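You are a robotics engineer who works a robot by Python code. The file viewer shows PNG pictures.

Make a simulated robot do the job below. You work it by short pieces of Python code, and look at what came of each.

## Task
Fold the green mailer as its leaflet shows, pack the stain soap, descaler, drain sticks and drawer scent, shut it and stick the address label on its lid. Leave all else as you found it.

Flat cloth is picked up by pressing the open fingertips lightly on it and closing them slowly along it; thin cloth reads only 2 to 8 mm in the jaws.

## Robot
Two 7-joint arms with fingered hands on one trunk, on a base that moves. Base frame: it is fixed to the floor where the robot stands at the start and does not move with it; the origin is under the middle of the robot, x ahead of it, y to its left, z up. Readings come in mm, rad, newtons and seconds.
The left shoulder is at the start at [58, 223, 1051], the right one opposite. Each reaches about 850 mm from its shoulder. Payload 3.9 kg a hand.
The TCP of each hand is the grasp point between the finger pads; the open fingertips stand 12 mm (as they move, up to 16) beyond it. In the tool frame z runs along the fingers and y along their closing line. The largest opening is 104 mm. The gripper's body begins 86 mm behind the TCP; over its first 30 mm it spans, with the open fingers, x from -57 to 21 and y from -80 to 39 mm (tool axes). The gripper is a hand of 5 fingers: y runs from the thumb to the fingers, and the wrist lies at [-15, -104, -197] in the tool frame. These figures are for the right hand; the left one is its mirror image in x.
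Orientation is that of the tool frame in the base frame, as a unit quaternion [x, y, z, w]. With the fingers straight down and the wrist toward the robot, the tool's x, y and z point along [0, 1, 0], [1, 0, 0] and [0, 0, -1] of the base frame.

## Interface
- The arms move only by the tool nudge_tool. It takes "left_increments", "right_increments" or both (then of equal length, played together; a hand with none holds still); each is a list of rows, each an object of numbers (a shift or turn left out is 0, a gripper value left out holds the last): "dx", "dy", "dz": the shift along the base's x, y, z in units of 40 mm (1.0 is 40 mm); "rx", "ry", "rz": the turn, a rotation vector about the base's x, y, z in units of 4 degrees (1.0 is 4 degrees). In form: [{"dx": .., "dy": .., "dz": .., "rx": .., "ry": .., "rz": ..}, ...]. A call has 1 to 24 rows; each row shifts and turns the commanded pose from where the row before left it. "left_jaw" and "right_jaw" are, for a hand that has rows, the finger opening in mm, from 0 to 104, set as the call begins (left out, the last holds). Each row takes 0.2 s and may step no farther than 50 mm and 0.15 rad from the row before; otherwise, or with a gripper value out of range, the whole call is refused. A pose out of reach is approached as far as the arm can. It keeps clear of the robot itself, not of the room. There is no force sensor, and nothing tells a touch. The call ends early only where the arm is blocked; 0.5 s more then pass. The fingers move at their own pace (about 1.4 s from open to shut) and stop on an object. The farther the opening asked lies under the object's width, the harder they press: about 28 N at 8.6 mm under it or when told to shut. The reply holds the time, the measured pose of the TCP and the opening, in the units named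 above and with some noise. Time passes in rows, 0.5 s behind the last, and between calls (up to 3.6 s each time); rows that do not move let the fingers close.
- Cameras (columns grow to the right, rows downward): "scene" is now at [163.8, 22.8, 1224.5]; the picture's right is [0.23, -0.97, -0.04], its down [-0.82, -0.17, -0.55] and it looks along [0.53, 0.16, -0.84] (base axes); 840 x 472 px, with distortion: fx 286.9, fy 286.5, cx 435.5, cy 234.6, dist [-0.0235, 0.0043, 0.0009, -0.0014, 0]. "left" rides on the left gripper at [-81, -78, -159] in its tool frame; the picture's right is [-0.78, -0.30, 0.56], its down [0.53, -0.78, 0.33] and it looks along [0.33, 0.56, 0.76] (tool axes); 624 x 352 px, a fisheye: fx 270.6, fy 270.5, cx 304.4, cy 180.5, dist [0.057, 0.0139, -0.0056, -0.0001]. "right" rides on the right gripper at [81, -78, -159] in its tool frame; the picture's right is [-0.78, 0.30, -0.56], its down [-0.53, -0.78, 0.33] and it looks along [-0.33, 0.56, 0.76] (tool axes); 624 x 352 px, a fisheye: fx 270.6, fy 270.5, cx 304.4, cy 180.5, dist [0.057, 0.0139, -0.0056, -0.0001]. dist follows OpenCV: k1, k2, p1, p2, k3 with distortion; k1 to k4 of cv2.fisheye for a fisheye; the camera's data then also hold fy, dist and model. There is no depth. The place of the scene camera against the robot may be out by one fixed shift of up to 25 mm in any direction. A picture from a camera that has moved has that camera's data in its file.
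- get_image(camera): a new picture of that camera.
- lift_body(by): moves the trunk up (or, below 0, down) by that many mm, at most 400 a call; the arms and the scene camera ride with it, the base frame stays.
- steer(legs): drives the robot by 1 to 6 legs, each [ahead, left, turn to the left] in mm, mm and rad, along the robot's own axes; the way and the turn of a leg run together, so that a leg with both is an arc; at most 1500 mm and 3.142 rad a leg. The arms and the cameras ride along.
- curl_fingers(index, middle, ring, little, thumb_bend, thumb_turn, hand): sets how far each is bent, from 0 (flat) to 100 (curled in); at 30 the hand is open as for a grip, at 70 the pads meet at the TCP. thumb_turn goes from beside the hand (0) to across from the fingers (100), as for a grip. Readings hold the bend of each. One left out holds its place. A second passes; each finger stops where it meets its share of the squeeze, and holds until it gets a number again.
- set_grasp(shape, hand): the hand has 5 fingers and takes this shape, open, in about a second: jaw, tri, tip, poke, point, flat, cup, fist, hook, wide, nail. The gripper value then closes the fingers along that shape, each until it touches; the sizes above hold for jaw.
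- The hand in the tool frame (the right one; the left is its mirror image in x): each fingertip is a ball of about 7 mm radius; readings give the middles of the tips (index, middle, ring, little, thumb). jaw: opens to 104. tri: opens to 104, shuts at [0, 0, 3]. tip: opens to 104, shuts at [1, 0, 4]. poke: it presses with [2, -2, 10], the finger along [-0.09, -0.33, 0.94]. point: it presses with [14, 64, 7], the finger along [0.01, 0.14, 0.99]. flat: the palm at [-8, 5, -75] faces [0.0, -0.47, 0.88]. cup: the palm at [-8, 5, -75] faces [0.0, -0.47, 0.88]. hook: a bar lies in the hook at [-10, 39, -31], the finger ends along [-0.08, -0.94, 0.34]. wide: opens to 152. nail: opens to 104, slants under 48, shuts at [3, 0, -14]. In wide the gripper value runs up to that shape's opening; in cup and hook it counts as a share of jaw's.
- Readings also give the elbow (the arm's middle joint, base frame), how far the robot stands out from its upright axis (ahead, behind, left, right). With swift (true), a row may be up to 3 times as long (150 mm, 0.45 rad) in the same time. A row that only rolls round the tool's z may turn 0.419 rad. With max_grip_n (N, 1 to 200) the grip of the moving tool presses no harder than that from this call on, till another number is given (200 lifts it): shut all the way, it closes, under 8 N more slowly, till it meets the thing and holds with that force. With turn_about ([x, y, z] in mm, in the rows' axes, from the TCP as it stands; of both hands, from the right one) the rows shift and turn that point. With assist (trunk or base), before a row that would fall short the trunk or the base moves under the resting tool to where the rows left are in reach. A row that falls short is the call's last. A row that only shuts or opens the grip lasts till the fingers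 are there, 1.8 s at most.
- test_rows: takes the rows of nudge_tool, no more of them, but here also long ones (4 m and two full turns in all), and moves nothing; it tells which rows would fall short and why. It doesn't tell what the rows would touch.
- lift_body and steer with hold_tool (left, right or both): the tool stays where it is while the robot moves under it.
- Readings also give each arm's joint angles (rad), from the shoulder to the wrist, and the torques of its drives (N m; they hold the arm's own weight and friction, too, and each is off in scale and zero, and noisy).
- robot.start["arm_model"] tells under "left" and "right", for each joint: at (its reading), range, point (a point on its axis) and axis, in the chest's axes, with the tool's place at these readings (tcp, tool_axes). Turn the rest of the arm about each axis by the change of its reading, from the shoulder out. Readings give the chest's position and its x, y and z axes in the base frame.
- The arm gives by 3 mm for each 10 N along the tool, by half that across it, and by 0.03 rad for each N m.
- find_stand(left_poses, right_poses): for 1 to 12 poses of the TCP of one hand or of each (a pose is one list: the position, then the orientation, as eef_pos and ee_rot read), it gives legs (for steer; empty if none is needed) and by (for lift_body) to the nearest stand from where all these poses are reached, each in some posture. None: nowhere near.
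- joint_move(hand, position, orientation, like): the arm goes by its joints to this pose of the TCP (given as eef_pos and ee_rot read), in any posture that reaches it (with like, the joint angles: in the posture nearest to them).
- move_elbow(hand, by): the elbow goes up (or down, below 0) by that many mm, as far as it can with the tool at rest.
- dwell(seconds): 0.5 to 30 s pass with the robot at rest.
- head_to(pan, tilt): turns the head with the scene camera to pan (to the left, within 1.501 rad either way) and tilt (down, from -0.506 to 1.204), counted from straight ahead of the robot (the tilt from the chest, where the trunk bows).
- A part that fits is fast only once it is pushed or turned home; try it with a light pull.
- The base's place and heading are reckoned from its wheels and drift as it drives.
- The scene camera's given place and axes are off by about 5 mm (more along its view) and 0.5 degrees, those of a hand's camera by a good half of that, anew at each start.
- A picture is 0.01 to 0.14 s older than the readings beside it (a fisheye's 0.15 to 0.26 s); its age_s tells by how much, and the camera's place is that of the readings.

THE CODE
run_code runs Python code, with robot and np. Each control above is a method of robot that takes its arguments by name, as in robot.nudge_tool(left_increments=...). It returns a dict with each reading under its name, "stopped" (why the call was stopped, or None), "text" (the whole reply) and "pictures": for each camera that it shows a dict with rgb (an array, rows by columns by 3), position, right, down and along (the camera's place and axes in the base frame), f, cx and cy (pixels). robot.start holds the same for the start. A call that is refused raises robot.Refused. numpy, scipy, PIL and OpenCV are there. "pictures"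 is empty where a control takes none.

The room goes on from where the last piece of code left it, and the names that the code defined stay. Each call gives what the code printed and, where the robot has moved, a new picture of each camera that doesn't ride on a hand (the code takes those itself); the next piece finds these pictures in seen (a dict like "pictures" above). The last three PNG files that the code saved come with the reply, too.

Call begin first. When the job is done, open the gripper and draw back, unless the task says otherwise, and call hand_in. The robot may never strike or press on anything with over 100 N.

Request:
begin()

```text
The code runs in /workdir/runs/start0.
time: 0.0
left_eef_pos: [434.6, 268.1, 1043.0]
left_ee_rot: [0.707, 0.707, -0.001, 0.0]
left_grip_width: 103.7
left_shape: jaw
left_bend: [30.0, 30.0, 30.0, 30.0, 30.0, 97.0]
left_fingertips: [[-6.0, 57.9, 2.9], [11.3, 58.8, 4.4], [27.1, 59.3, 0.1], [42.9, 57.2, -18.7], [0.1, -58.9, 1.7]]
left_joint angles: [0.017, 2.183, 0.564, 2.143, 1.772, -1.082, 0.918]
left_joint torques: [6.83, 7.26, 5.85, -3.63, -0.57, 0.43, 0.0]
left_elbow: [102.3, 486.1, 1242.5]
right_eef_pos: [289.6, -376.1, 1075.8]
right_ee_rot: [0.707, 0.707, 0.0, 0.001]
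right_grip_width: 103.7
right_shape: jaw
right_bend: [30.0, 30.0, 30.0, 30.0, 30.0, 97.0]
right_fingertips: [[6.0, 57.7, 2.8], [-11.2, 60.0, 3.7], [-28.1, 58.8, 0.0], [-43.5, 57.0, -19.1], [0.1, -58.8, 2.1]]
right_joint angles: [1.607, 1.705, -0.459, 2.257, -1.278, 1.77, -2.508]
right_joint torques: [2.52, 1.76, 4.12, -3.01, -0.52, -0.67, -0.03]
right_elbow: [26.1, -551.0, 1074.7]
trunk travel left (down, up): [-175.0, 216.0]
robot x, y, heading: [-3.3, 0.5, -0.001]
stands out: [511.0, 425.0, 564.0, 621.0]
chest position: [17.2, -0.1, 1056.8]
chest axes: [[0.9861, 0.0001, -0.1664], [0.0, 1.0, 0.0005], [0.1664, -0.0005, 0.9861]]
head pan, tilt: [0.239, 0.829]
at 0 s; pictures: scene
```

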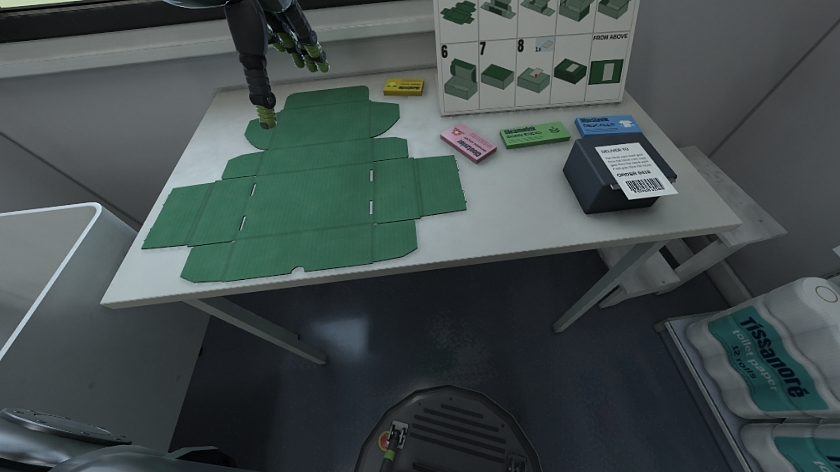

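```python
import json
from PIL import Image
s=robot.start
print(s.keys())
for k,v in s.items():
    if k not in ('pictures','text'): print(k, v)
print({k:(v if k!='rgb' else v.shape) for k,v in s['pictures']['scene'].items()})
r=robot.head_to(pan=-0.05,tilt=0.45)
print(r['text'])
```

```text
dict_keys(['stopped', 'text', 'time', 'left_eef_pos', 'left_ee_rot', 'left_grip_width', 'left_shape', 'left_bend', 'left_fingertips', 'left_joint angles', 'left_joint torques', 'left_elbow', 'right_eef_pos', 'right_ee_rot', 'right_grip_width', 'right_shape', 'right_bend', 'right_fingertips', 'right_joint angles', 'right_joint torques', 'right_elbow', 'trunk travel left (down, up)', 'robot x, y, heading', 'stands out', 'chest position', 'chest axes', 'head pan, tilt', 'pictures', 'arm_model'])
stopped None
time 0.0
left_eef_pos [434.6, 268.1, 1043.0]
left_ee_rot [0.707, 0.707, -0.001, 0.0]
left_grip_width 103.7
left_shape jaw
left_bend [30.0, 30.0, 30.0, 30.0, 30.0, 97.0]
left_fingertips [[-6.0, 57.9, 2.9], [11.3, 58.8, 4.4], [27.1, 59.3, 0.1], [42.9, 57.2, -18.7], [0.1, -58.9, 1.7]]
left_joint angles [0.017, 2.183, 0.564, 2.143, 1.772, -1.082, 0.918]
left_joint torques [6.83, 7.26, 5.85, -3.63, -0.57, 0.43, 0.0]
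left_elbow [102.3, 486.1, 1242.5]
right_eef_pos [289.6, -376.1, 1075.8]
right_ee_rot [0.707, 0.707, 0.0, 0.001]
right_grip_width 103.7
right_shape jaw
right_bend [30.0, 30.0, 30.0, 30.0, 30.0, 97.0]
right_fingertips [[6.0, 57.7, 2.8], [-11.2, 60.0, 3.7], [-28.1, 58.8, 0.0], [-43.5, 57.0, -19.1], [0.1, -58.8, 2.1]]
right_joint angles [1.607, 1.705, -0.459, 2.257, -1.278, 1.77, -2.508]
right_joint torques [2.52, 1.76, 4.12, -3.01, -0.52, -0.67, -0.03]
right_elbow [26.1, -551.0, 1074.7]
trunk travel left (down, up) [-175.0, 216.0]
robot x, y, heading [-3.3, 0.5, -0.001]
stands out [511.0, 425.0, 564.0, 621.0]
chest position [17.2, -0.1, 1056.8]
chest axes [[0.9861, 0.0001, -0.1664], [0.0, 1.0, 0.0005], [0.1664, -0.0005, 0.9861]]
head pan, tilt [0.239, 0.829]
arm_model {'left': {'at': [0.01676, 2.18341, 0.56304, 2.14379, 1.77081, -1.08228, 0.91839], 'range': [[-1.15192, 2.96706], [-0.40143, 2.56563], [-2.56563, 2.56563], [0.03491, 2.51327], [-2.86234, 2.86234], [-2.00713, 2.00713], [-3.00197, 3.00197]], 'point': [[40.1, 154.0, 0.6], [40.1, 223.5, 0.5], [39.2, 304.0, 57.0], [53.8, 485.5, 197.8], [131.4, 428.1, 218.8], [277.3, 283.8, 232.7], [317.2, 283.8, 194.9]], 'axis': [[-0.0001, -1.0, 0.0005], [0.9999, -0.0001, 0.0166], [0.0095, -0.8184, -0.5745], [0.5452, 0.4859, -0.6831], [-0.7095, 0.7015, -0.0673], [-0.5459, -0.6076, -0.5769], [-0.7265, 0.0003, 0.6872]], 'slides': [False, False, False, False, False, False, False], 'tcp': [413.1, 268.7, 55.6], 'tool_axes': [[-0.0002, 1.0, -0.0006], [0.986, 0.0003, 0.1666], [0.1666, -0.0006, -0.986]]}, 'right': {'at': [1.6078, 1.70571, -0.45937, 2.25636, -1.2781, 1.76976, -2.50751], 'range': [[-1.15192, 2.96706], [-0.40143, 2.56563], [-2.56563, 2.56563], [0.03491, 2.51327], [-2.86234, 2.86234], [-2.00713, 2.00713], [-3.00197, 3.00197]],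 'point': [[40.1, -153.1, 0.7], [40.1, -222.6, 0.7], [26.9, -320.0, 0.3], [4.1, -548.4, 17.5], [45.8, -508.2, 97.6], [128.0, -388.6, 243.3], [167.9, -388.7, 205.5]], 'axis': [[-0.0001, -1.0, 0.0005], [0.0368, -0.0005, -0.9993], [-0.1345, -0.9909, -0.0045], [-0.9039, 0.1208, 0.4103], [0.3995, 0.5814, 0.7088], [-0.4072, 0.8052, -0.4311], [0.7262, -0.0008, -0.6874]], 'slides': [False, False, False, False, False, False, False], 'tcp': [263.8, -373.8, 66.1], 'tool_axes': [[0.0001, 1.0, -0.001], [0.9861, 0.0001, 0.1663], [0.1663, -0.001, -0.9861]]}}
{'position': array([ 163.8,   22.8, 1224.5]), 'right': array([ 0.234 , -0.9714, -0.0399]), 'down': array([-0.8183, -0.1746, -0.5476]), 'along': array([ 0.525 ,  0.1608, -0.8358]), 'f': 286.9, 'cx': 435.5, 'cy': 234.6, 'fy': 286.5, 'dist': array([-0.0235,  0.0043,  0.0009, -0.0014,  0.    ]), 'model': 'radial', 'age_s': 0.039, 'rgb': (472, 840, 3)}
time: 1.2
left_eef_pos: [434.2, 268.1, 1043.2]
left_ee_rot: [0.707, 0.707, -0.001, 0.0]
left_grip_width: 103.7
left_shape: jaw
left_bend: [30.0, 30.0, 30.0, 30.0, 30.0, 97.0]
left_fingertips: [[-6.0, 57.9, 2.9], [11.3, 58.8, 4.4], [27.1, 59.3, 0.1], [42.9, 57.2, -18.7], [0.1, -58.9, 1.7]]
left_joint angles: [0.017, 2.183, 0.564, 2.145, 1.772, -1.084, 0.918]
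left_joint torques: [7.1, 6.66, 5.9, -3.84, -0.58, 0.45, 0.0]
left_elbow: [102.3, 486.1, 1242.5]
right_eef_pos: [289.4, -376.6, 1076.1]
right_ee_rot: [0.707, 0.707, 0.0, 0.001]
right_grip_width: 103.7
right_shape: jaw
right_bend: [30.0, 30.0, 30.0, 30.0, 30.0, 97.0]
right_fingertips: [[6.0, 57.7, 2.8], [-11.2, 60.0, 3.7], [-28.1, 58.8, 0.0], [-43.5, 57.0, -19.1], [0.1, -58.8, 2.1]]
right_joint angles: [1.609, 1.709, -0.461, 2.255, -1.278, 1.768, -2.51]
right_joint torques: [2.41, 1.81, 4.11, -2.99, -0.5, -0.64, -0.02]
right_elbow: [25.2, -548.7, 1072.9]
trunk travel left (down, up): [-175.0, 216.0]
robot x, y, heading: [-3.3, 0.5, -0.001]
stands out: [510.0, 425.0, 564.0, 621.0]
chest position: [17.2, -0.1, 1056.8]
chest axes: [[0.9861, 0.0001, -0.1663], [0.0, 1.0, 0.0005], [0.1663, -0.0005, 0.9861]]
head pan, tilt: [-0.049, 0.45]
at 1 s; pictures: scene
```

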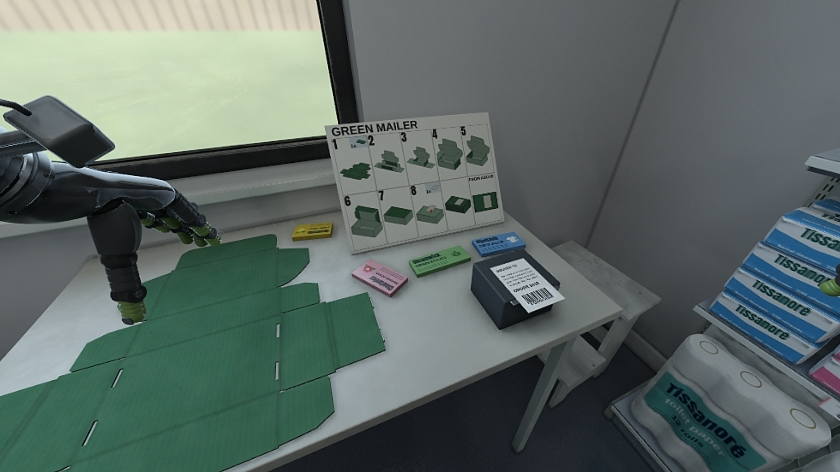

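```python
import cv2, numpy as np
from scipy.spatial.transform import Rotation as Rot
np.set_printoptions(precision=3,suppress=True,linewidth=160)
def K_(p): return np.array([[p['f'],0,p['cx']],[0,p.get('fy',p['f']),p['cy']],[0,0,1.]])
def Rc(p): return np.array([p['right'],p['down'],p['along']],float).T
def isfish(p): return 'fish' in str(p.get('model',''))
def ray(p,uv):
    uv=np.array(uv,float).reshape(-1,1,2)
    if isfish(p): n=cv2.fisheye.undistortPoints(uv,K_(p),np.array(p['dist'],float).reshape(4,1))
    else: n=cv2.undistortPoints(uv,K_(p),np.array(p['dist'],float))
    n=n.reshape(-1,2); d=np.c_[n,np.ones(len(n))]@Rc(p).T
    return d/np.linalg.norm(d,axis=1,keepdims=True)
def onz(p,uv,z):
    d=ray(p,uv); o=np.array(p['position'],float)
    return o+d*((z-o[2])/d[:,2])[:,None]
def proj(p,X):
    X=np.array(X,float).reshape(-1,3); c=(X-np.array(p['position']))@Rc(p)
    if isfish(p):
        r=np.hypot(c[:,0],c[:,1]); th=np.arctan2(r,c[:,2]); k=p['dist']
        td=th*(1+k[0]*th**2+k[1]*th**4+k[2]*th**6+k[3]*th**8)
        s=td/np.maximum(r,1e-9)
        return np.c_[p['f']*c[:,0]*s+p['cx'],p.get('fy',p['f'])*c[:,1]*s+p['cy']]
    uv,_=cv2.projectPoints(c.reshape(-1,1,3),np.zeros(3),np.zeros(3),K_(p),np.array(p['dist'],float))
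    return uv.reshape(-1,2)
def tri(obs):
    A=np.zeros((3,3));b=np.zeros(3);L=[]
    for p,uv in obs:
        d=ray(p,uv)[0];o=np.array(p['position'],float);M=np.eye(3)-np.outer(d,d);A+=M;b+=M@o;L.append((M,o))
    X=np.linalg.solve(A,b)
    return X,[round(float(np.linalg.norm(M@(X-o))),1) for M,o in L]
def img(cam):
    return robot.get_image(camera=cam)['pictures'][cam]
def save(p,name,box=None,sc=2,grid=False):
    a=p['rgb'] if isinstance(p,dict) else p
    x0=y0=0
    if box: x0,y0,x1,y1=box; a=a[y0:y1,x0:x1]
    a=cv2.resize(np.ascontiguousarray(a),None,fx=sc,fy=sc,interpolation=cv2.INTER_CUBIC)
    if grid:
        st=grid if grid is not True else 20
        h,w=a.shape[:2]
        for x in range((x0//st+1)*st,x0+int(w/sc),st):
            X=int((x-x0+0.5)*sc); cv2.line(a,(X,0),(X,8),(255,255,0),1); cv2.putText(a,str(x),(X-12,20),0,0.35,(255,255,0),1)
        for y in range((y0//st+1)*st,y0+int(h/sc),st):
            Y=int((y-y0+0.5)*sc); cv2.line(a,(0,Y),(8,Y),(255,255,0),1); cv2.putText(a,str(y),(10,Y+4),0,0.35,(255,255,0),1)
    Image.fromarray(a).save(name+'.png')
S0=robot.start['pictures']['scene']; S1=seen['scene']
r=robot.get_image(camera='right'); print(r.keys()); print(r['text'])
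R0=r['pictures']['right']; L0=img('left')
print({k:v for k,v in R0.items() if k!='rgb'})
save(S1,'a',(310,100,530,270),5); save(R0,'r'); save(L0,'l')
```

```text
dict_keys(['stopped', 'text', 'taken', 'pictures'])
taken
{'position': array([ 210.2, -294.4, 1237. ]), 'right': array([ 0.296, -0.777,  0.556]), 'down': array([-0.777, -0.534, -0.333]), 'along': array([ 0.555, -0.334, -0.762]), 'f': 270.6, 'cx': 304.4, 'cy': 180.5, 'fy': 270.5, 'dist': array([ 0.057,  0.014, -0.006, -0.   ]), 'model': 'fisheye', 'age_s': 0.191}
at 1 s; pictures: a.png, r.png, l.png
```

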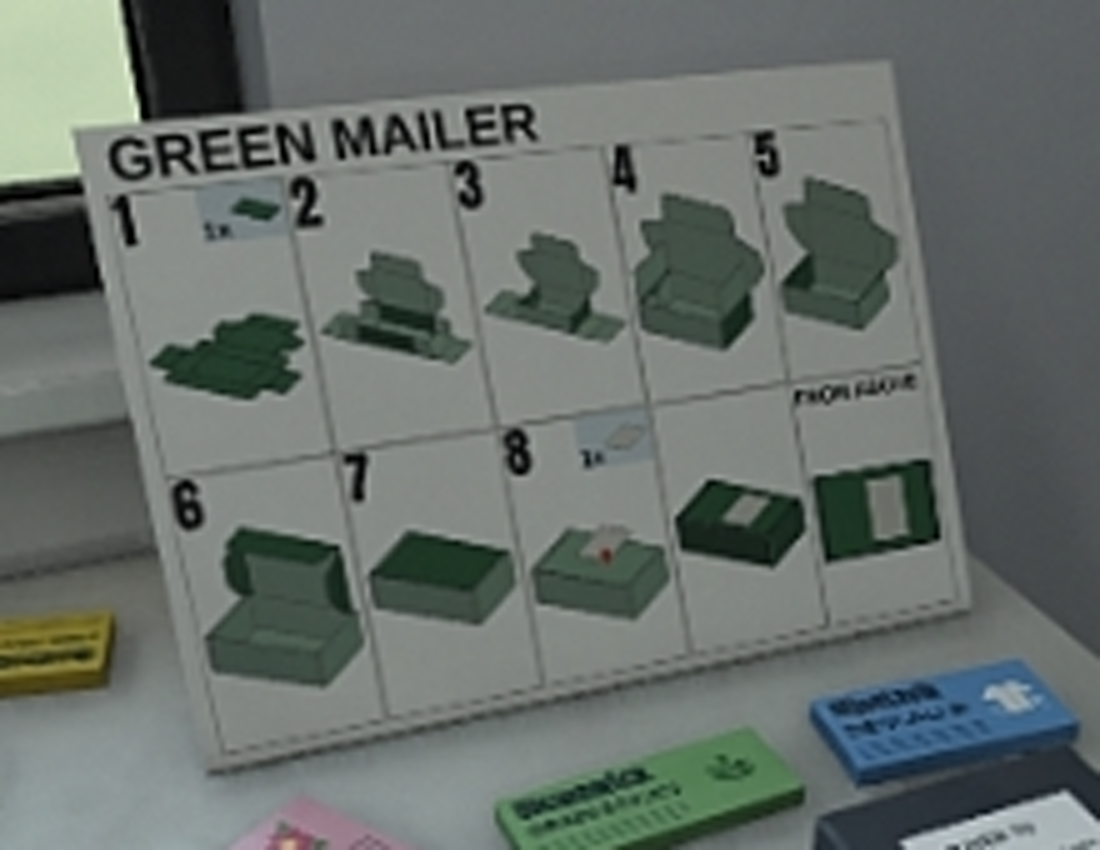

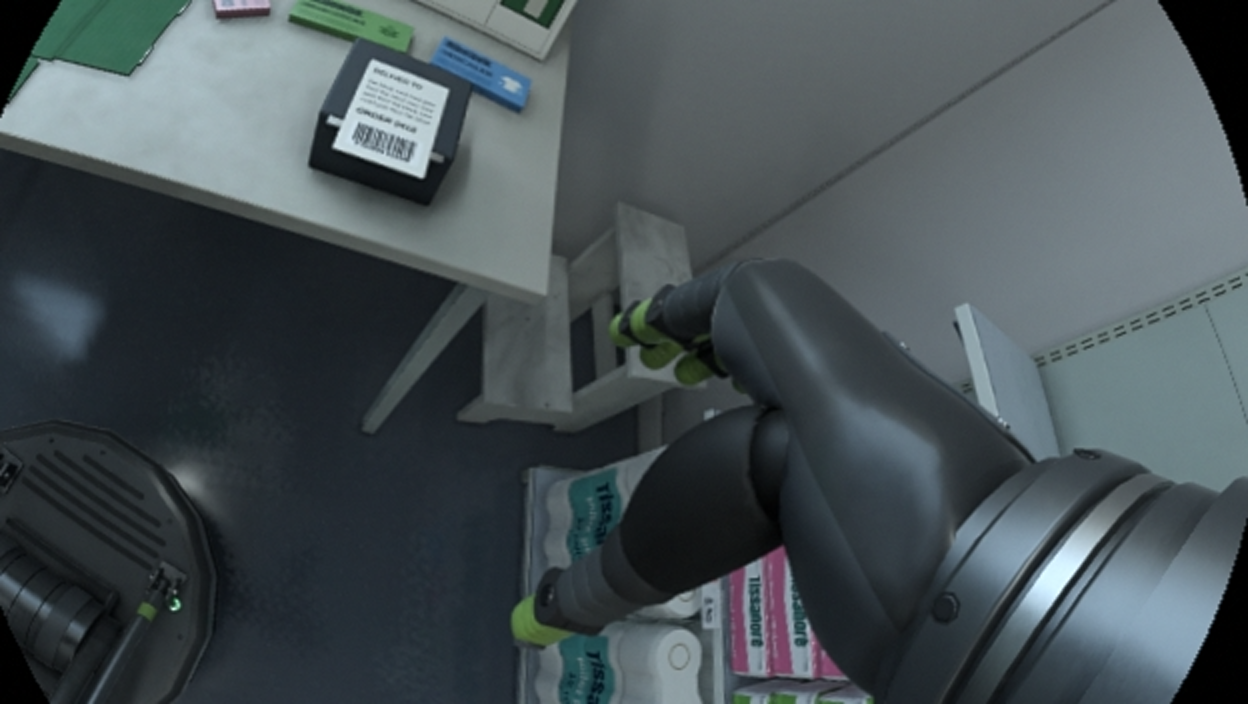

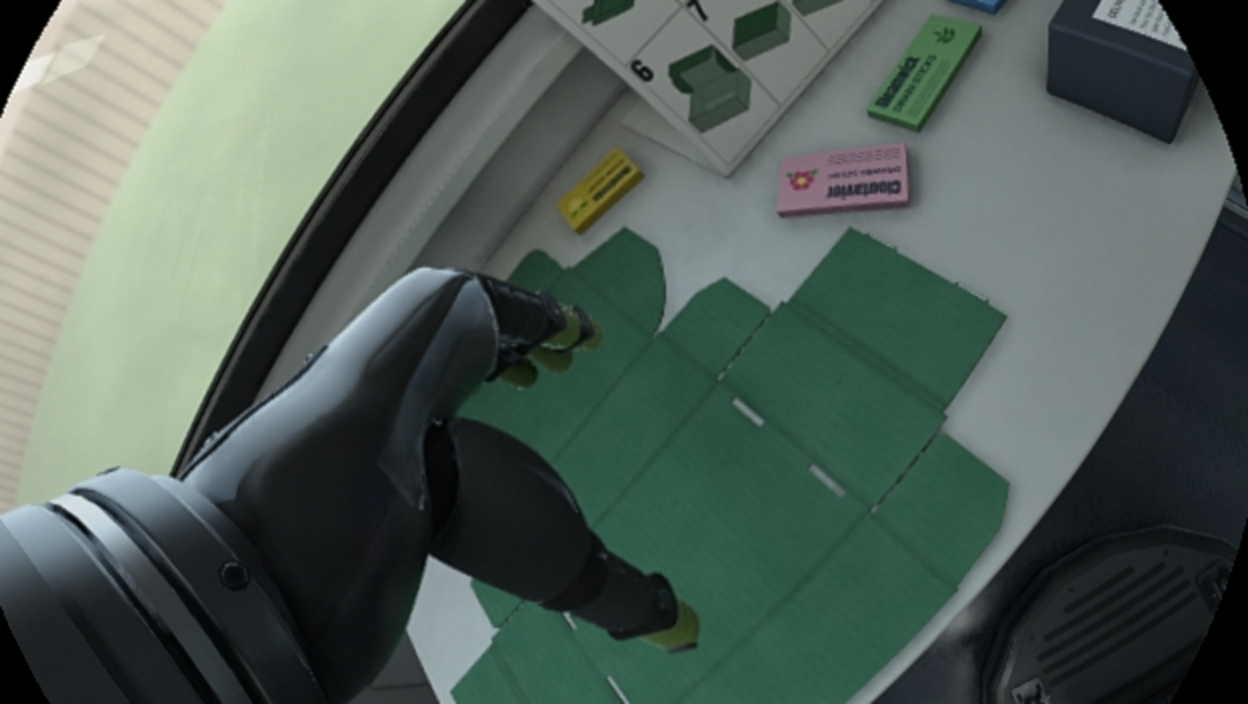

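```python
print(tri([(S0,(455,155)),(S1,(366.5,292)),(L0,(425,114))]))
print(tri([(S0,(466.5,209)),(S1,(385.5,349)),(L0,(503,158.5)),(R0,(64.5,37))]))
print('leaflet bl',tri([(S0,(440,116)),(S1,(352,254)),(L0,(364.5,88))]))
print('leaflet br',tri([(S0,(623,103)),(S1,(504,222)),(R0,(271,30))]))
print('table fr',tri([(S0,(741,224)),(S1,(622,310)),(R0,(273,147))]))
save(S0,'a',(130,70,490,300),4,grid=True)
```

```text
(array([607.113, 109.902, 825.015]), [5.1, 1.1, 4.7])
(array([473.285,  61.218, 826.375]), [4.3, 2.0, 4.3, 2.4])
leaflet bl (array([733.73 , 165.678, 823.31 ]), [1.8, 1.7, 2.7])
leaflet br (array([ 839.129, -231.735,  837.211]), [2.9, 2.8, 2.6])
table fr (array([ 532.538, -385.254,  831.666]), [2.5, 0.6, 2.8])
at 1 s; pictures: a.png
```

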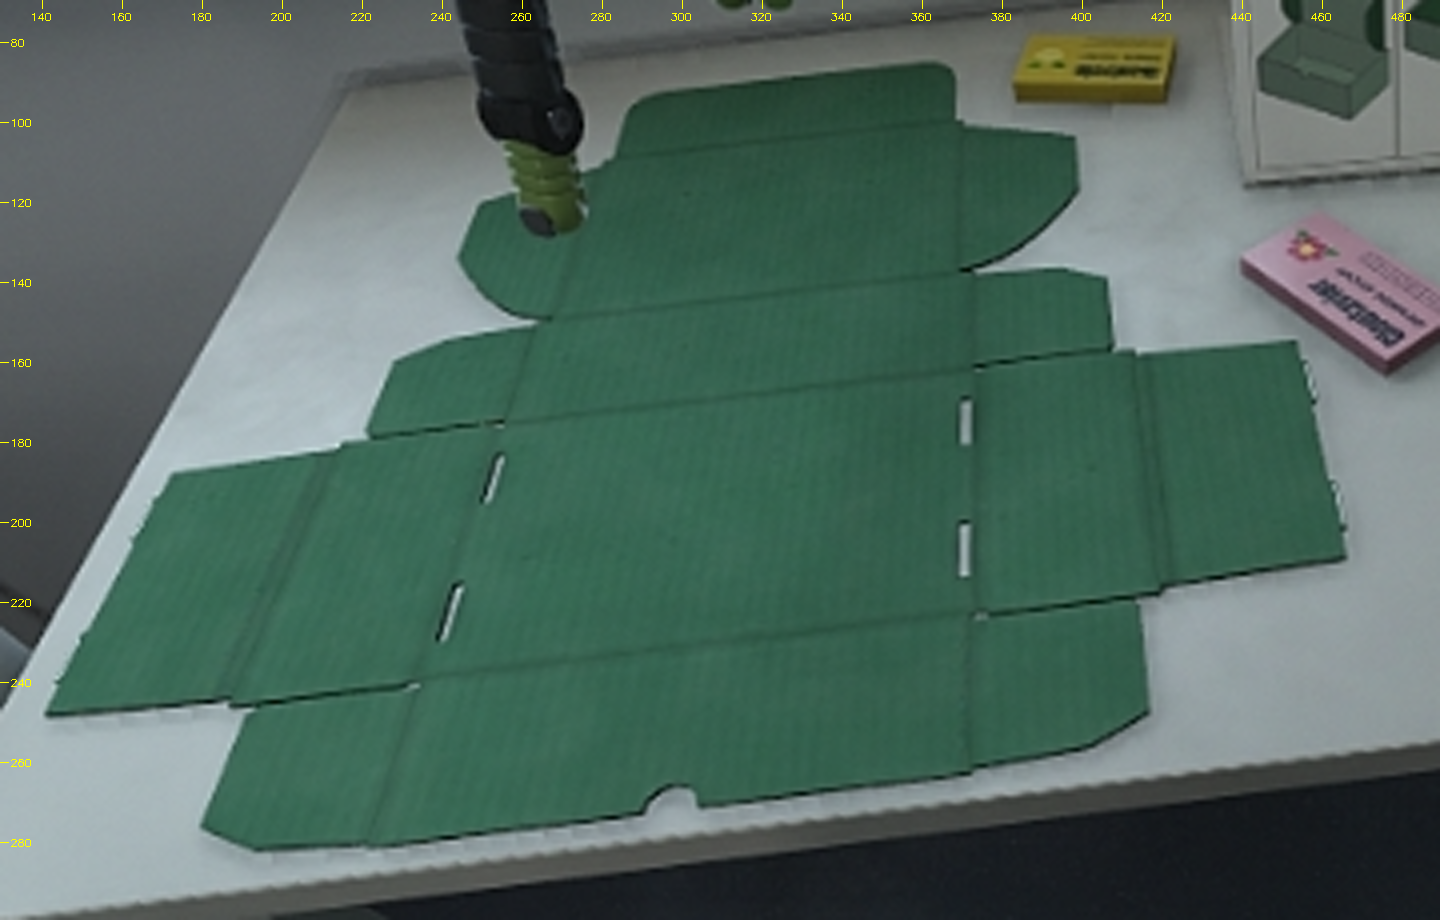

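```python
ST={'r':robot.head_to(pan=0.35,tilt=0.85)}
def upd(r):
    if 'left_eef_pos' in r: ST['r']=r
    return r
def pose(h):
    r=ST['r']; return np.array(r[h+'_eef_pos'],float),Rot.from_quat(r[h+'_ee_rot'])
def ortho(p,z,xr,yr,res=1.0,name=None,grid=50):
    xs=np.arange(xr[1],xr[0],-res); ys=np.arange(yr[1],yr[0],-res)
    Y,X=np.meshgrid(ys,xs); P=np.c_[X.ravel(),Y.ravel(),np.full(X.size,z)]
    uv=proj(p,P).astype(np.float32).reshape(X.shape+(2,))
    a=cv2.remap(p['rgb'],uv[...,0],uv[...,1],cv2.INTER_CUBIC)
    if grid:
        for x in np.arange(np.ceil(xr[0]/grid)*grid,xr[1],grid):
            v=int((xr[1]-x)/res); cv2.line(a,(0,v),(10,v),(255,255,0),1); cv2.putText(a,'%d'%x,(12,v+4),0,0.4,(255,0,0),1)
            for y in np.arange(np.ceil(yr[0]/grid)*grid,yr[1],grid):
                u=int((yr[1]-y)/res); cv2.circle(a,(u,v),1,(255,0,0),-1)
        for y in np.arange(np.ceil(yr[0]/grid)*grid,yr[1],grid):
            u=int((yr[1]-y)/res); cv2.line(a,(u,0),(u,10),(255,255,0),1); cv2.putText(a,'%d'%y,(u-12,22),0,0.4,(255,0,0),1)
    if name: Image.fromarray(a).save(name+'.png')
    return a
DOWN=Rot.from_matrix(np.array([[0,1,0],[1,0,0],[0,0,-1.]]).T)
def rz(d): return Rot.from_rotvec([0,0,np.radians(d)])
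def ry(d): return Rot.from_rotvec([0,np.radians(d),0])
def rx(d): return Rot.from_rotvec([np.radians(d),0,0])
def rows_between(p0,R0_,p1,R1_,step=25,astep=6,n=None):
    dp=np.array(p1,float)-p0; rv=(R1_*R0_.inv()).as_rotvec()
    if n is None: n=max(1,int(np.ceil(max(np.linalg.norm(dp)/step,np.degrees(np.linalg.norm(rv))/astep))))
    d=dp/n/40; a=np.degrees(rv)/n/4
    return [dict(dx=float(d[0]),dy=float(d[1]),dz=float(d[2]),rx=float(a[0]),ry=float(a[1]),rz=float(a[2])) for _ in range(n)]
S2=img('scene')
ortho(S0,826,(250,950),(-450,750),1.0,'a')
p,R=pose('right')
print(robot.test_rows(right_increments=rows_between(p,R,[690,-230,1030],ry(-45)*DOWN))['text'])
```

```text
every row is in reach
right fingertips at the last pose, as now bent (base frame): [[734.0, -223.0, 1070.0], [735.0, -240.0, 1070.0], [732.0, -257.0, 1073.0], [717.0, -272.0, 1085.0], [650.0, -229.0, 988.0]]
at 3 s; pictures: scene, a.png
```

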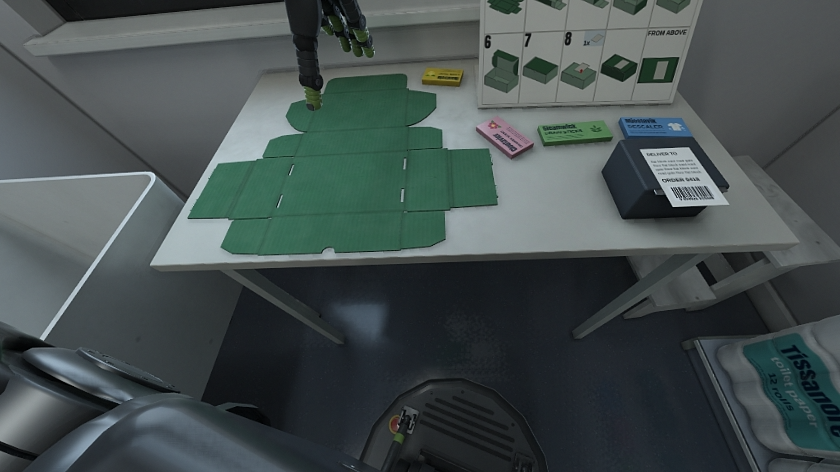

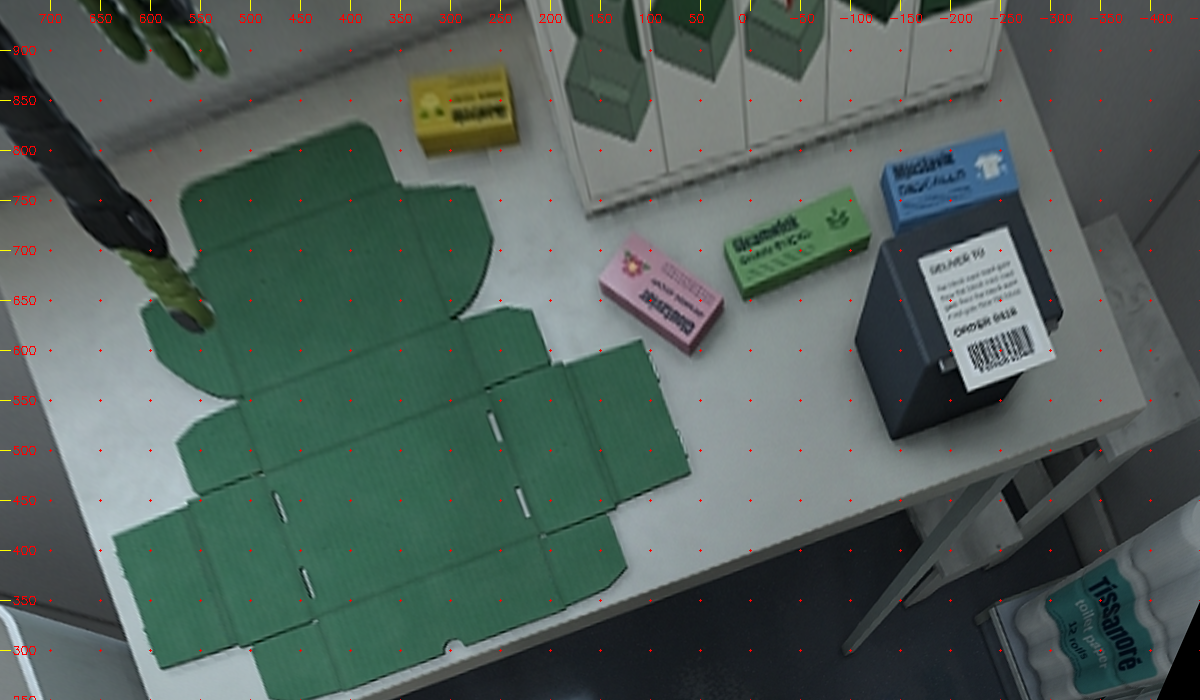

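```python
def go(h,p1=None,R1=None,step=25,astep=6,jaw=None,n=None,verbose=True,**kw):
    p0,R0_=pose(h)
    if p1 is None: p1=p0
    if R1 is None: R1=R0_
    rows=rows_between(p0,R0_,p1,R1,step,astep,n)
    for i in range(0,len(rows),24):
        a={h+'_increments':rows[i:i+24]}
        if jaw is not None: a[h+'_jaw']=jaw
        r=upd(robot.nudge_tool(**a,**kw))
        if r['stopped']: print('STOPPED',r['stopped']); break
    p,R=pose(h)
    if verbose: print(h,'at',p,'err',p-np.array(p1),'rot err',np.degrees((R*R1.inv()).as_rotvec()),'w',r[h+'_grip_width'])
    return r
r=go('right',[690,-230,1050],ry(-45)*DOWN)
print(r['text'])
R1=img('right'); save(R1,'r')
```

```text
right at [ 693.  -228.8 1052.7] err [3.  1.2 2.7] rot err [0.    0.284 0.   ] w 103.6
time: 7.2
left_eef_pos: [436.7, 268.4, 1041.6]
left_ee_rot: [0.707, 0.707, -0.001, 0.0]
left_grip_width: 103.7
left_shape: jaw
left_bend: [30.0, 30.0, 30.0, 30.0, 30.0, 97.0]
left_fingertips: [[-6.0, 57.9, 2.9], [11.3, 58.8, 4.4], [27.1, 59.3, 0.1], [42.9, 57.2, -18.7], [0.1, -58.9, 1.7]]
left_joint angles: [0.021, 2.183, 0.564, 2.145, 1.773, -1.086, 0.918]
left_joint torques: [7.07, 7.22, 5.88, -3.67, -0.58, 0.42, 0.01]
left_elbow: [102.9, 484.1, 1244.7]
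right_eef_pos: [693.0, -228.8, 1052.7]
right_ee_rot: [0.654, 0.654, 0.269, 0.269]
right_grip_width: 103.6
right_shape: jaw
right_bend: [30.0, 30.0, 30.0, 30.0, 30.0, 97.0]
right_fingertips: [[6.0, 57.7, 2.8], [-11.2, 60.0, 3.7], [-28.1, 58.8, 0.0], [-43.5, 57.0, -19.1], [0.1, -58.8, 2.1]]
right_joint angles: [1.391, 0.764, -0.859, 1.789, -2.81, 1.072, -2.248]
right_joint torques: [15.44, 2.75, 6.93, 1.77, -0.77, -0.7, -0.05]
right_elbow: [293.9, -437.7, 979.1]
right joints allow a turn about the tool's z of: [0.0, -0.524]
trunk travel left (down, up): [-175.0, 216.0]
robot x, y, heading: [-3.3, 0.5, -0.001]
stands out: [747.0, 424.0, 565.0, 519.0]
chest position: [21.9, 0.1, 1056.1]
chest axes: [[0.9856, 0.0, -0.1693], [0.0, 1.0, -0.0003], [0.1693, 0.0003, 0.9856]]
head pan, tilt: [0.353, 0.852]
at 7 s; pictures: scene, r.png
```

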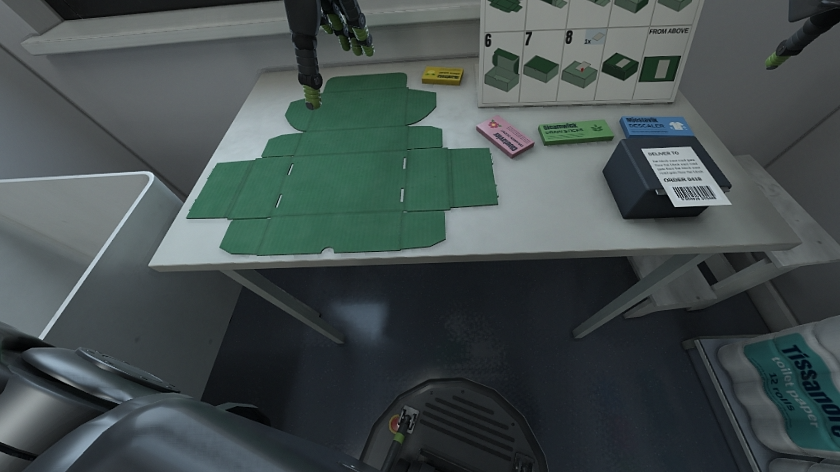

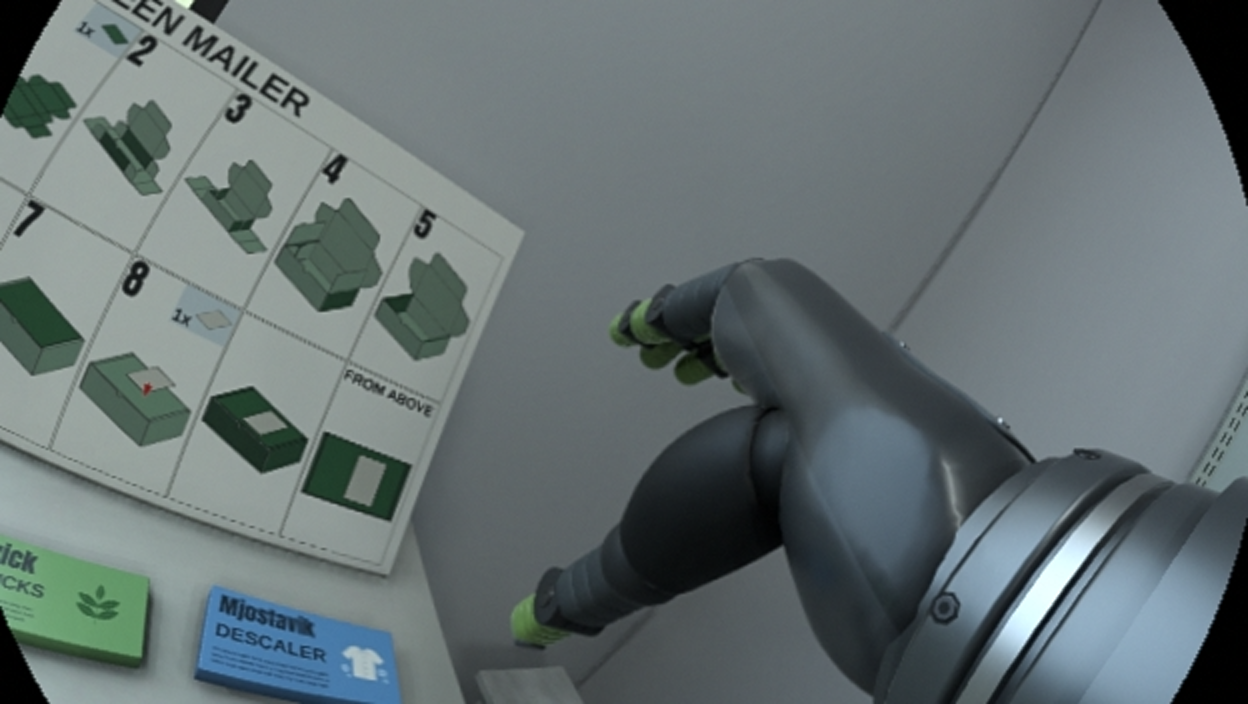

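```python
tr=tri([(S1,(488,112.3)),(R1,(262,116))]);br=tri([(S1,(504,222)),(R1,(194,288)),(R0,(271,30))]);print(tr,br)
bl=np.array([733.7,165.7,826.])
tr=tr[0];br=br[0]
def planeview(p,o,u,v,ur,vr,res,name=None):
    us=np.arange(ur[0],ur[1],res);vs=np.arange(vr[1],vr[0],-res)
    U,V=np.meshgrid(us,vs);P=o+U.reshape(-1,1)*u+V.reshape(-1,1)*v
    uv=proj(p,P).astype(np.float32).reshape(U.shape+(2,))
    a=cv2.remap(p['rgb'],uv[...,0],uv[...,1],cv2.INTER_CUBIC)
    if name: Image.fromarray(a).save(name+'.png')
    return a
lu=(br-bl);lu[2]=0;print(np.linalg.norm(lu));lu/=np.linalg.norm(lu);lv=tr-br;lv-=lu*(lv@lu);print(np.linalg.norm(lv));lv/=np.linalg.norm(lv)
print(lu,lv)
planeview(R1,bl,lu,lv,(0,430),(0,300),0.3,'a')
r=go('right',[670,-120,1050],rz(12)*ry(-45)*DOWN)
R2=img('right'); save(R2,'r')
planeview(R2,bl,lu,lv,(0,430),(0,300),0.3,'b')
```

```text
(array([ 982.567, -183.261, 1088.969]), [2.4, 2.4]) (array([ 849.948, -230.415,  829.126]), [2.7, 2.9, 1.7])
412.8208533415011
295.4100302670021
[ 0.282 -0.96   0.   ] [0.456 0.134 0.88 ]
right at [ 669.1 -119.2 1049.5] err [-0.9  0.8 -0.5] rot err [-0.116  0.024 -0.275] w 103.6
at 9 s; pictures: scene, a.png, r.png, b.png
```

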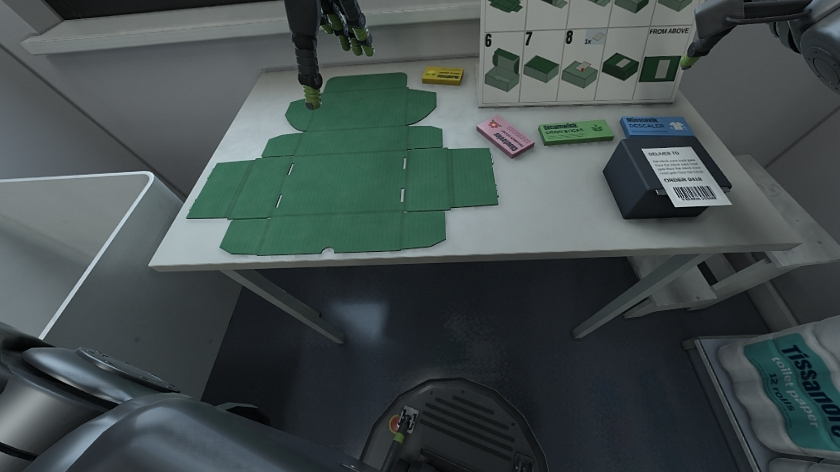

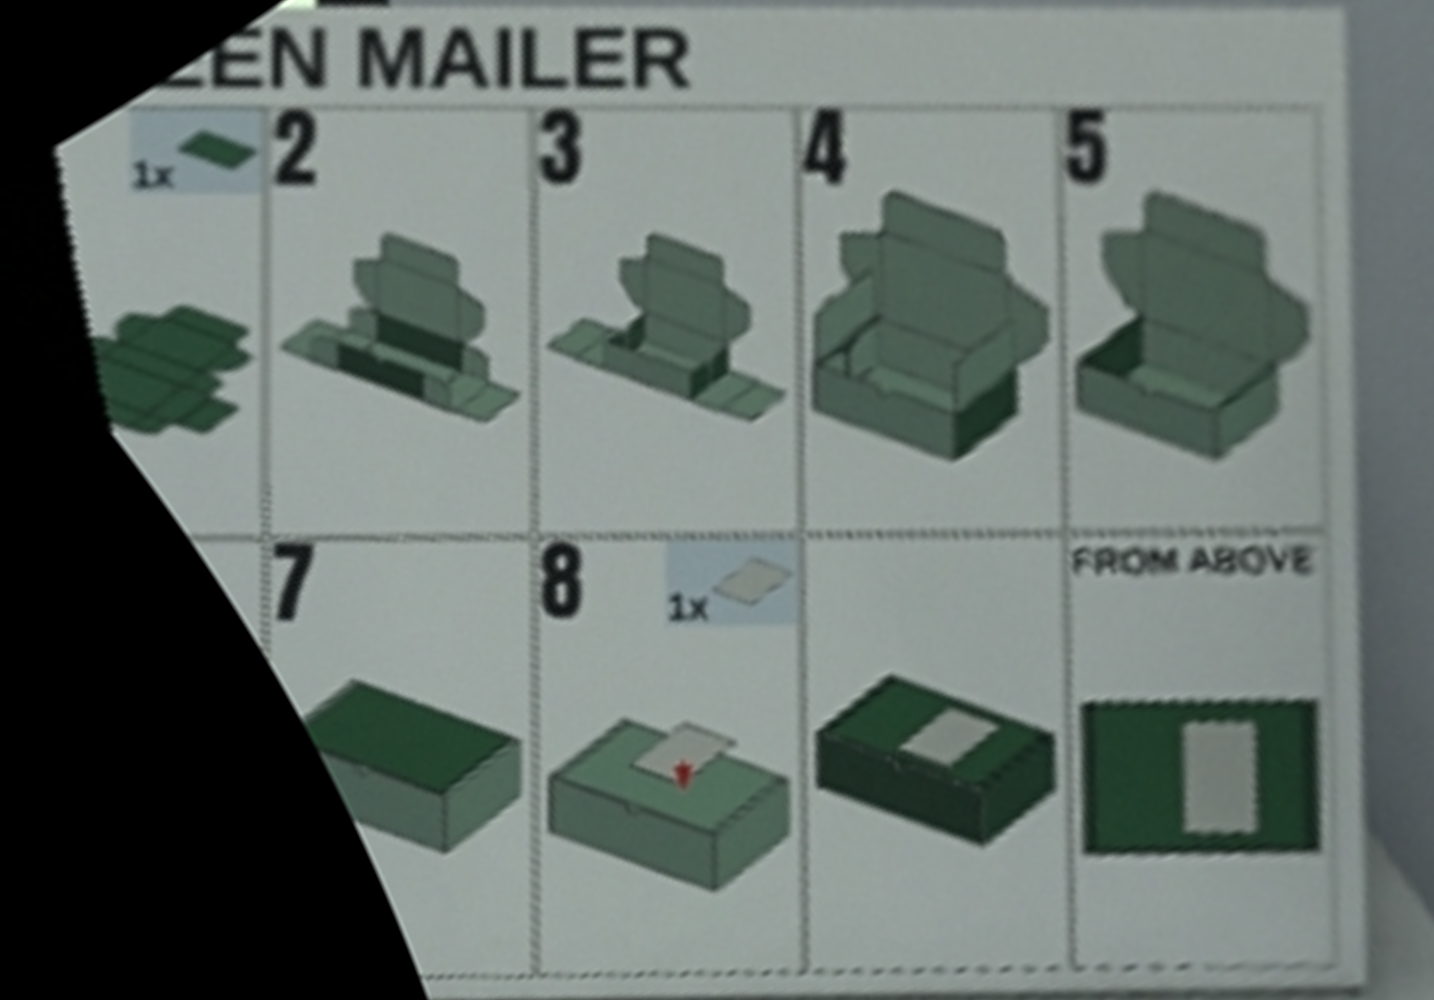

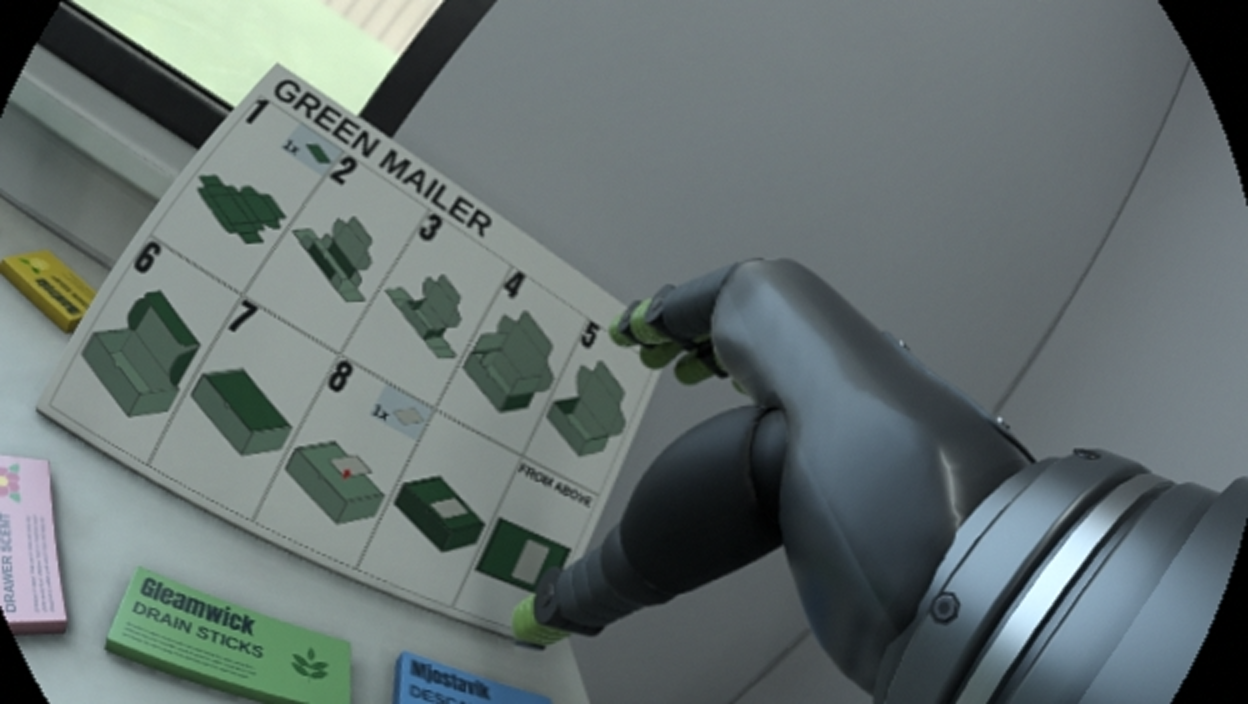

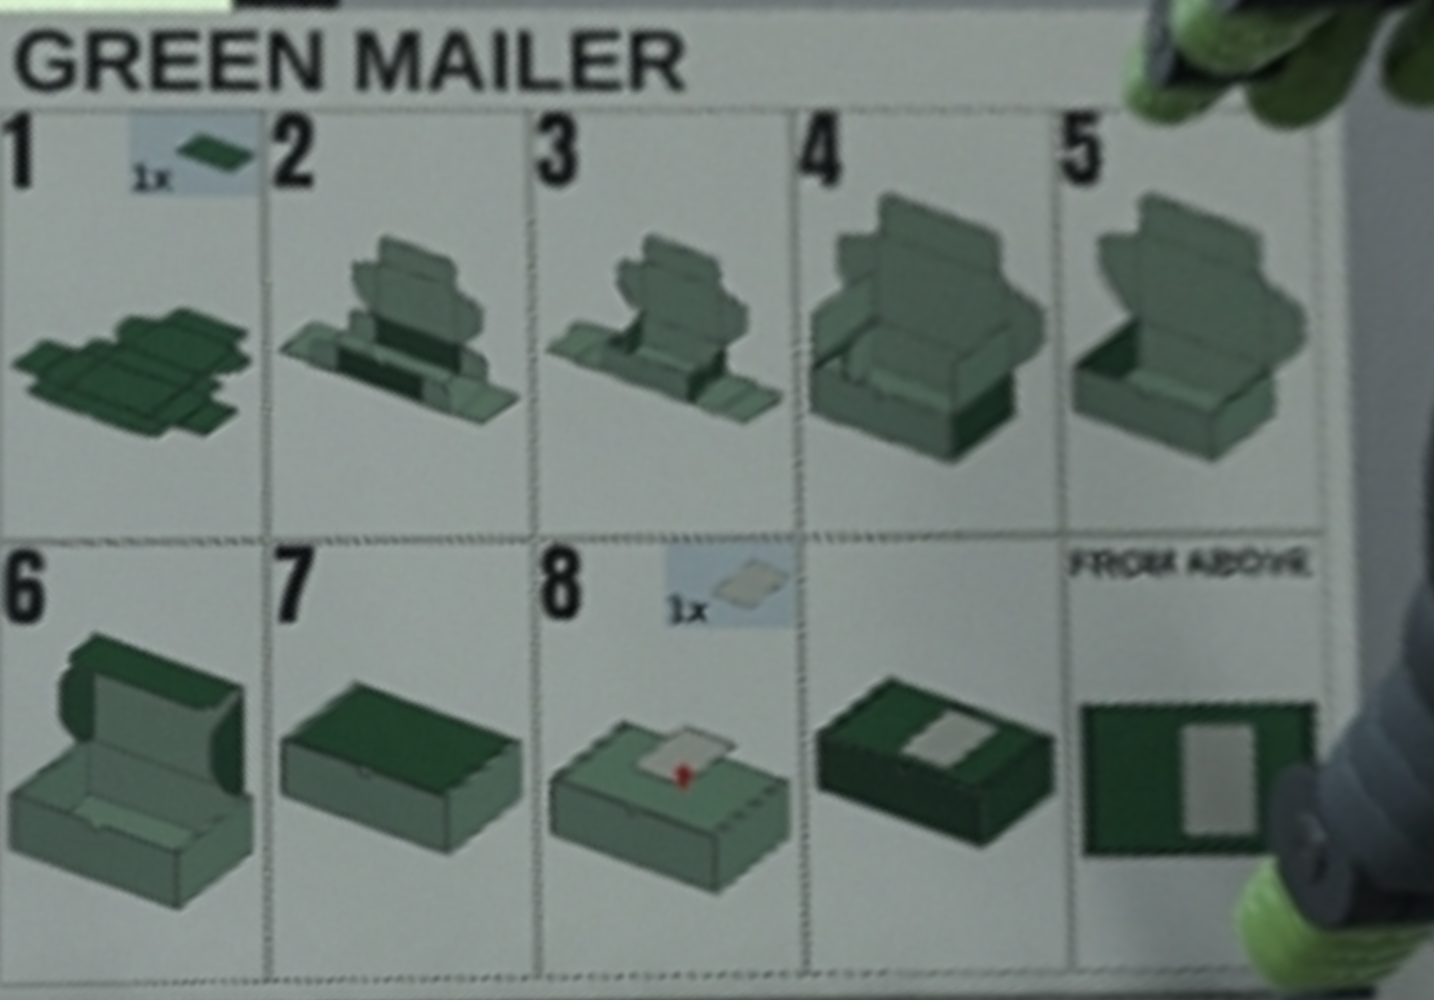

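```python
r=go('right',[430,-230,1080],DOWN)
upd(robot.head_to(pan=1.2,tilt=0.75)); A=img('scene'); save(A,'a',sc=1)
upd(robot.head_to(pan=-1.1,tilt=0.75)); B=img('scene'); save(B,'b',sc=1)
upd(robot.head_to(pan=0.5,tilt=0.85))
```

```text
right at [ 429.7 -231.8 1084.1] err [-0.3 -1.8  4.1] rot err [ 0.324 -0.324  0.243] w 103.6
at 18 s; pictures: scene, a.png, b.png
```

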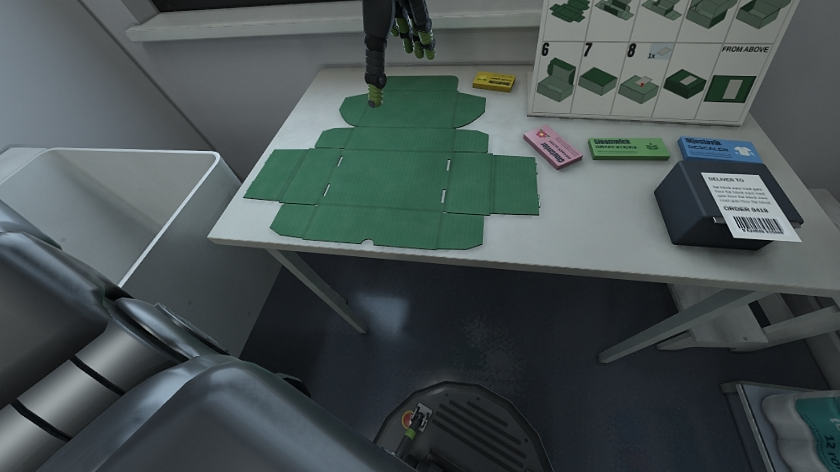

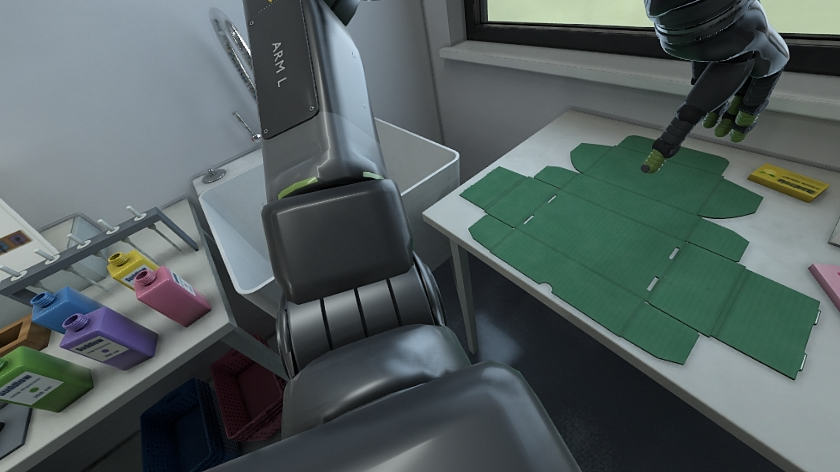

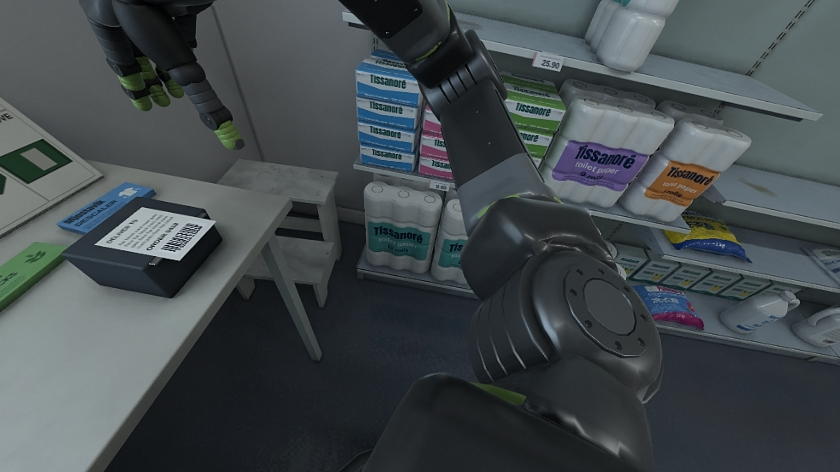

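```python
W=rz(20.5)
for z in (800,850,900):
    print(z,W.inv().apply(onz(A,[(459,152),(245,293),(235,325),(100,430),(170,310)],z)))
print('table',W.inv().apply(onz(S2,[(150,266),(799,243),(263,72)],826)))
S3=seen['scene']
def ortho(p,z,xr,yr,res=1.0,name=None,grid=50,F=None):
    xs=np.arange(xr[1],xr[0],-res); ys=np.arange(yr[1],yr[0],-res)
    Y,X=np.meshgrid(ys,xs); P=np.c_[X.ravel(),Y.ravel(),np.full(X.size,z)]
    if F is not None: P=F(P)
    uv=proj(p,P).astype(np.float32).reshape(X.shape+(2,))
    a=cv2.remap(p['rgb'],uv[...,0],uv[...,1],cv2.INTER_CUBIC)
    if grid:
        for x in np.arange(np.ceil(xr[0]/grid)*grid,xr[1],grid):
            v=int(round((xr[1]-x)/res)); cv2.line(a,(0,v),(10,v),(255,255,0),1); cv2.putText(a,'%d'%x,(12,v+4),0,0.4,(255,0,0),1)
            for y in np.arange(np.ceil(yr[0]/grid)*grid,yr[1],grid):
                u=int(round((yr[1]-y)/res)); cv2.circle(a,(u,v),1,(255,0,0),-1)
        for y in np.arange(np.ceil(yr[0]/grid)*grid,yr[1],grid):
            u=int(round((yr[1]-y)/res)); cv2.line(a,(u,0),(u,10),(255,255,0),1); cv2.putText(a,'%d'%y,(u-12,22),0,0.4,(255,0,0),1)
    if name: Image.fromarray(a).save(name+'.png')
    return a
ortho(S3,826,(330,980),(-600,550),0.8,'a',F=W.apply)
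```

```text
800 [[ 636.863  611.322  800.   ]
 [  -0.937  602.88   800.   ]
 [ -37.882  539.629  800.   ]
 [-259.938  515.815  800.   ]
 [-138.017  690.42   800.   ]]
850 [[ 580.379  548.622  850.   ]
 [  14.242  541.129  850.   ]
 [ -18.551  484.985  850.   ]
 [-215.658  463.846  850.   ]
 [-107.435  618.833  850.   ]]
900 [[ 523.896  485.922  900.   ]
 [  29.421  479.377  900.   ]
 [   0.779  430.34   900.   ]
 [-171.377  411.877  900.   ]
 [ -76.854  547.245  900.   ]]
table [[ 372.168  471.817  826.   ]
 [ 370.806 -561.226  826.   ]
 [ 972.191  471.689  826.   ]]
at 18 s; pictures: a.png
```

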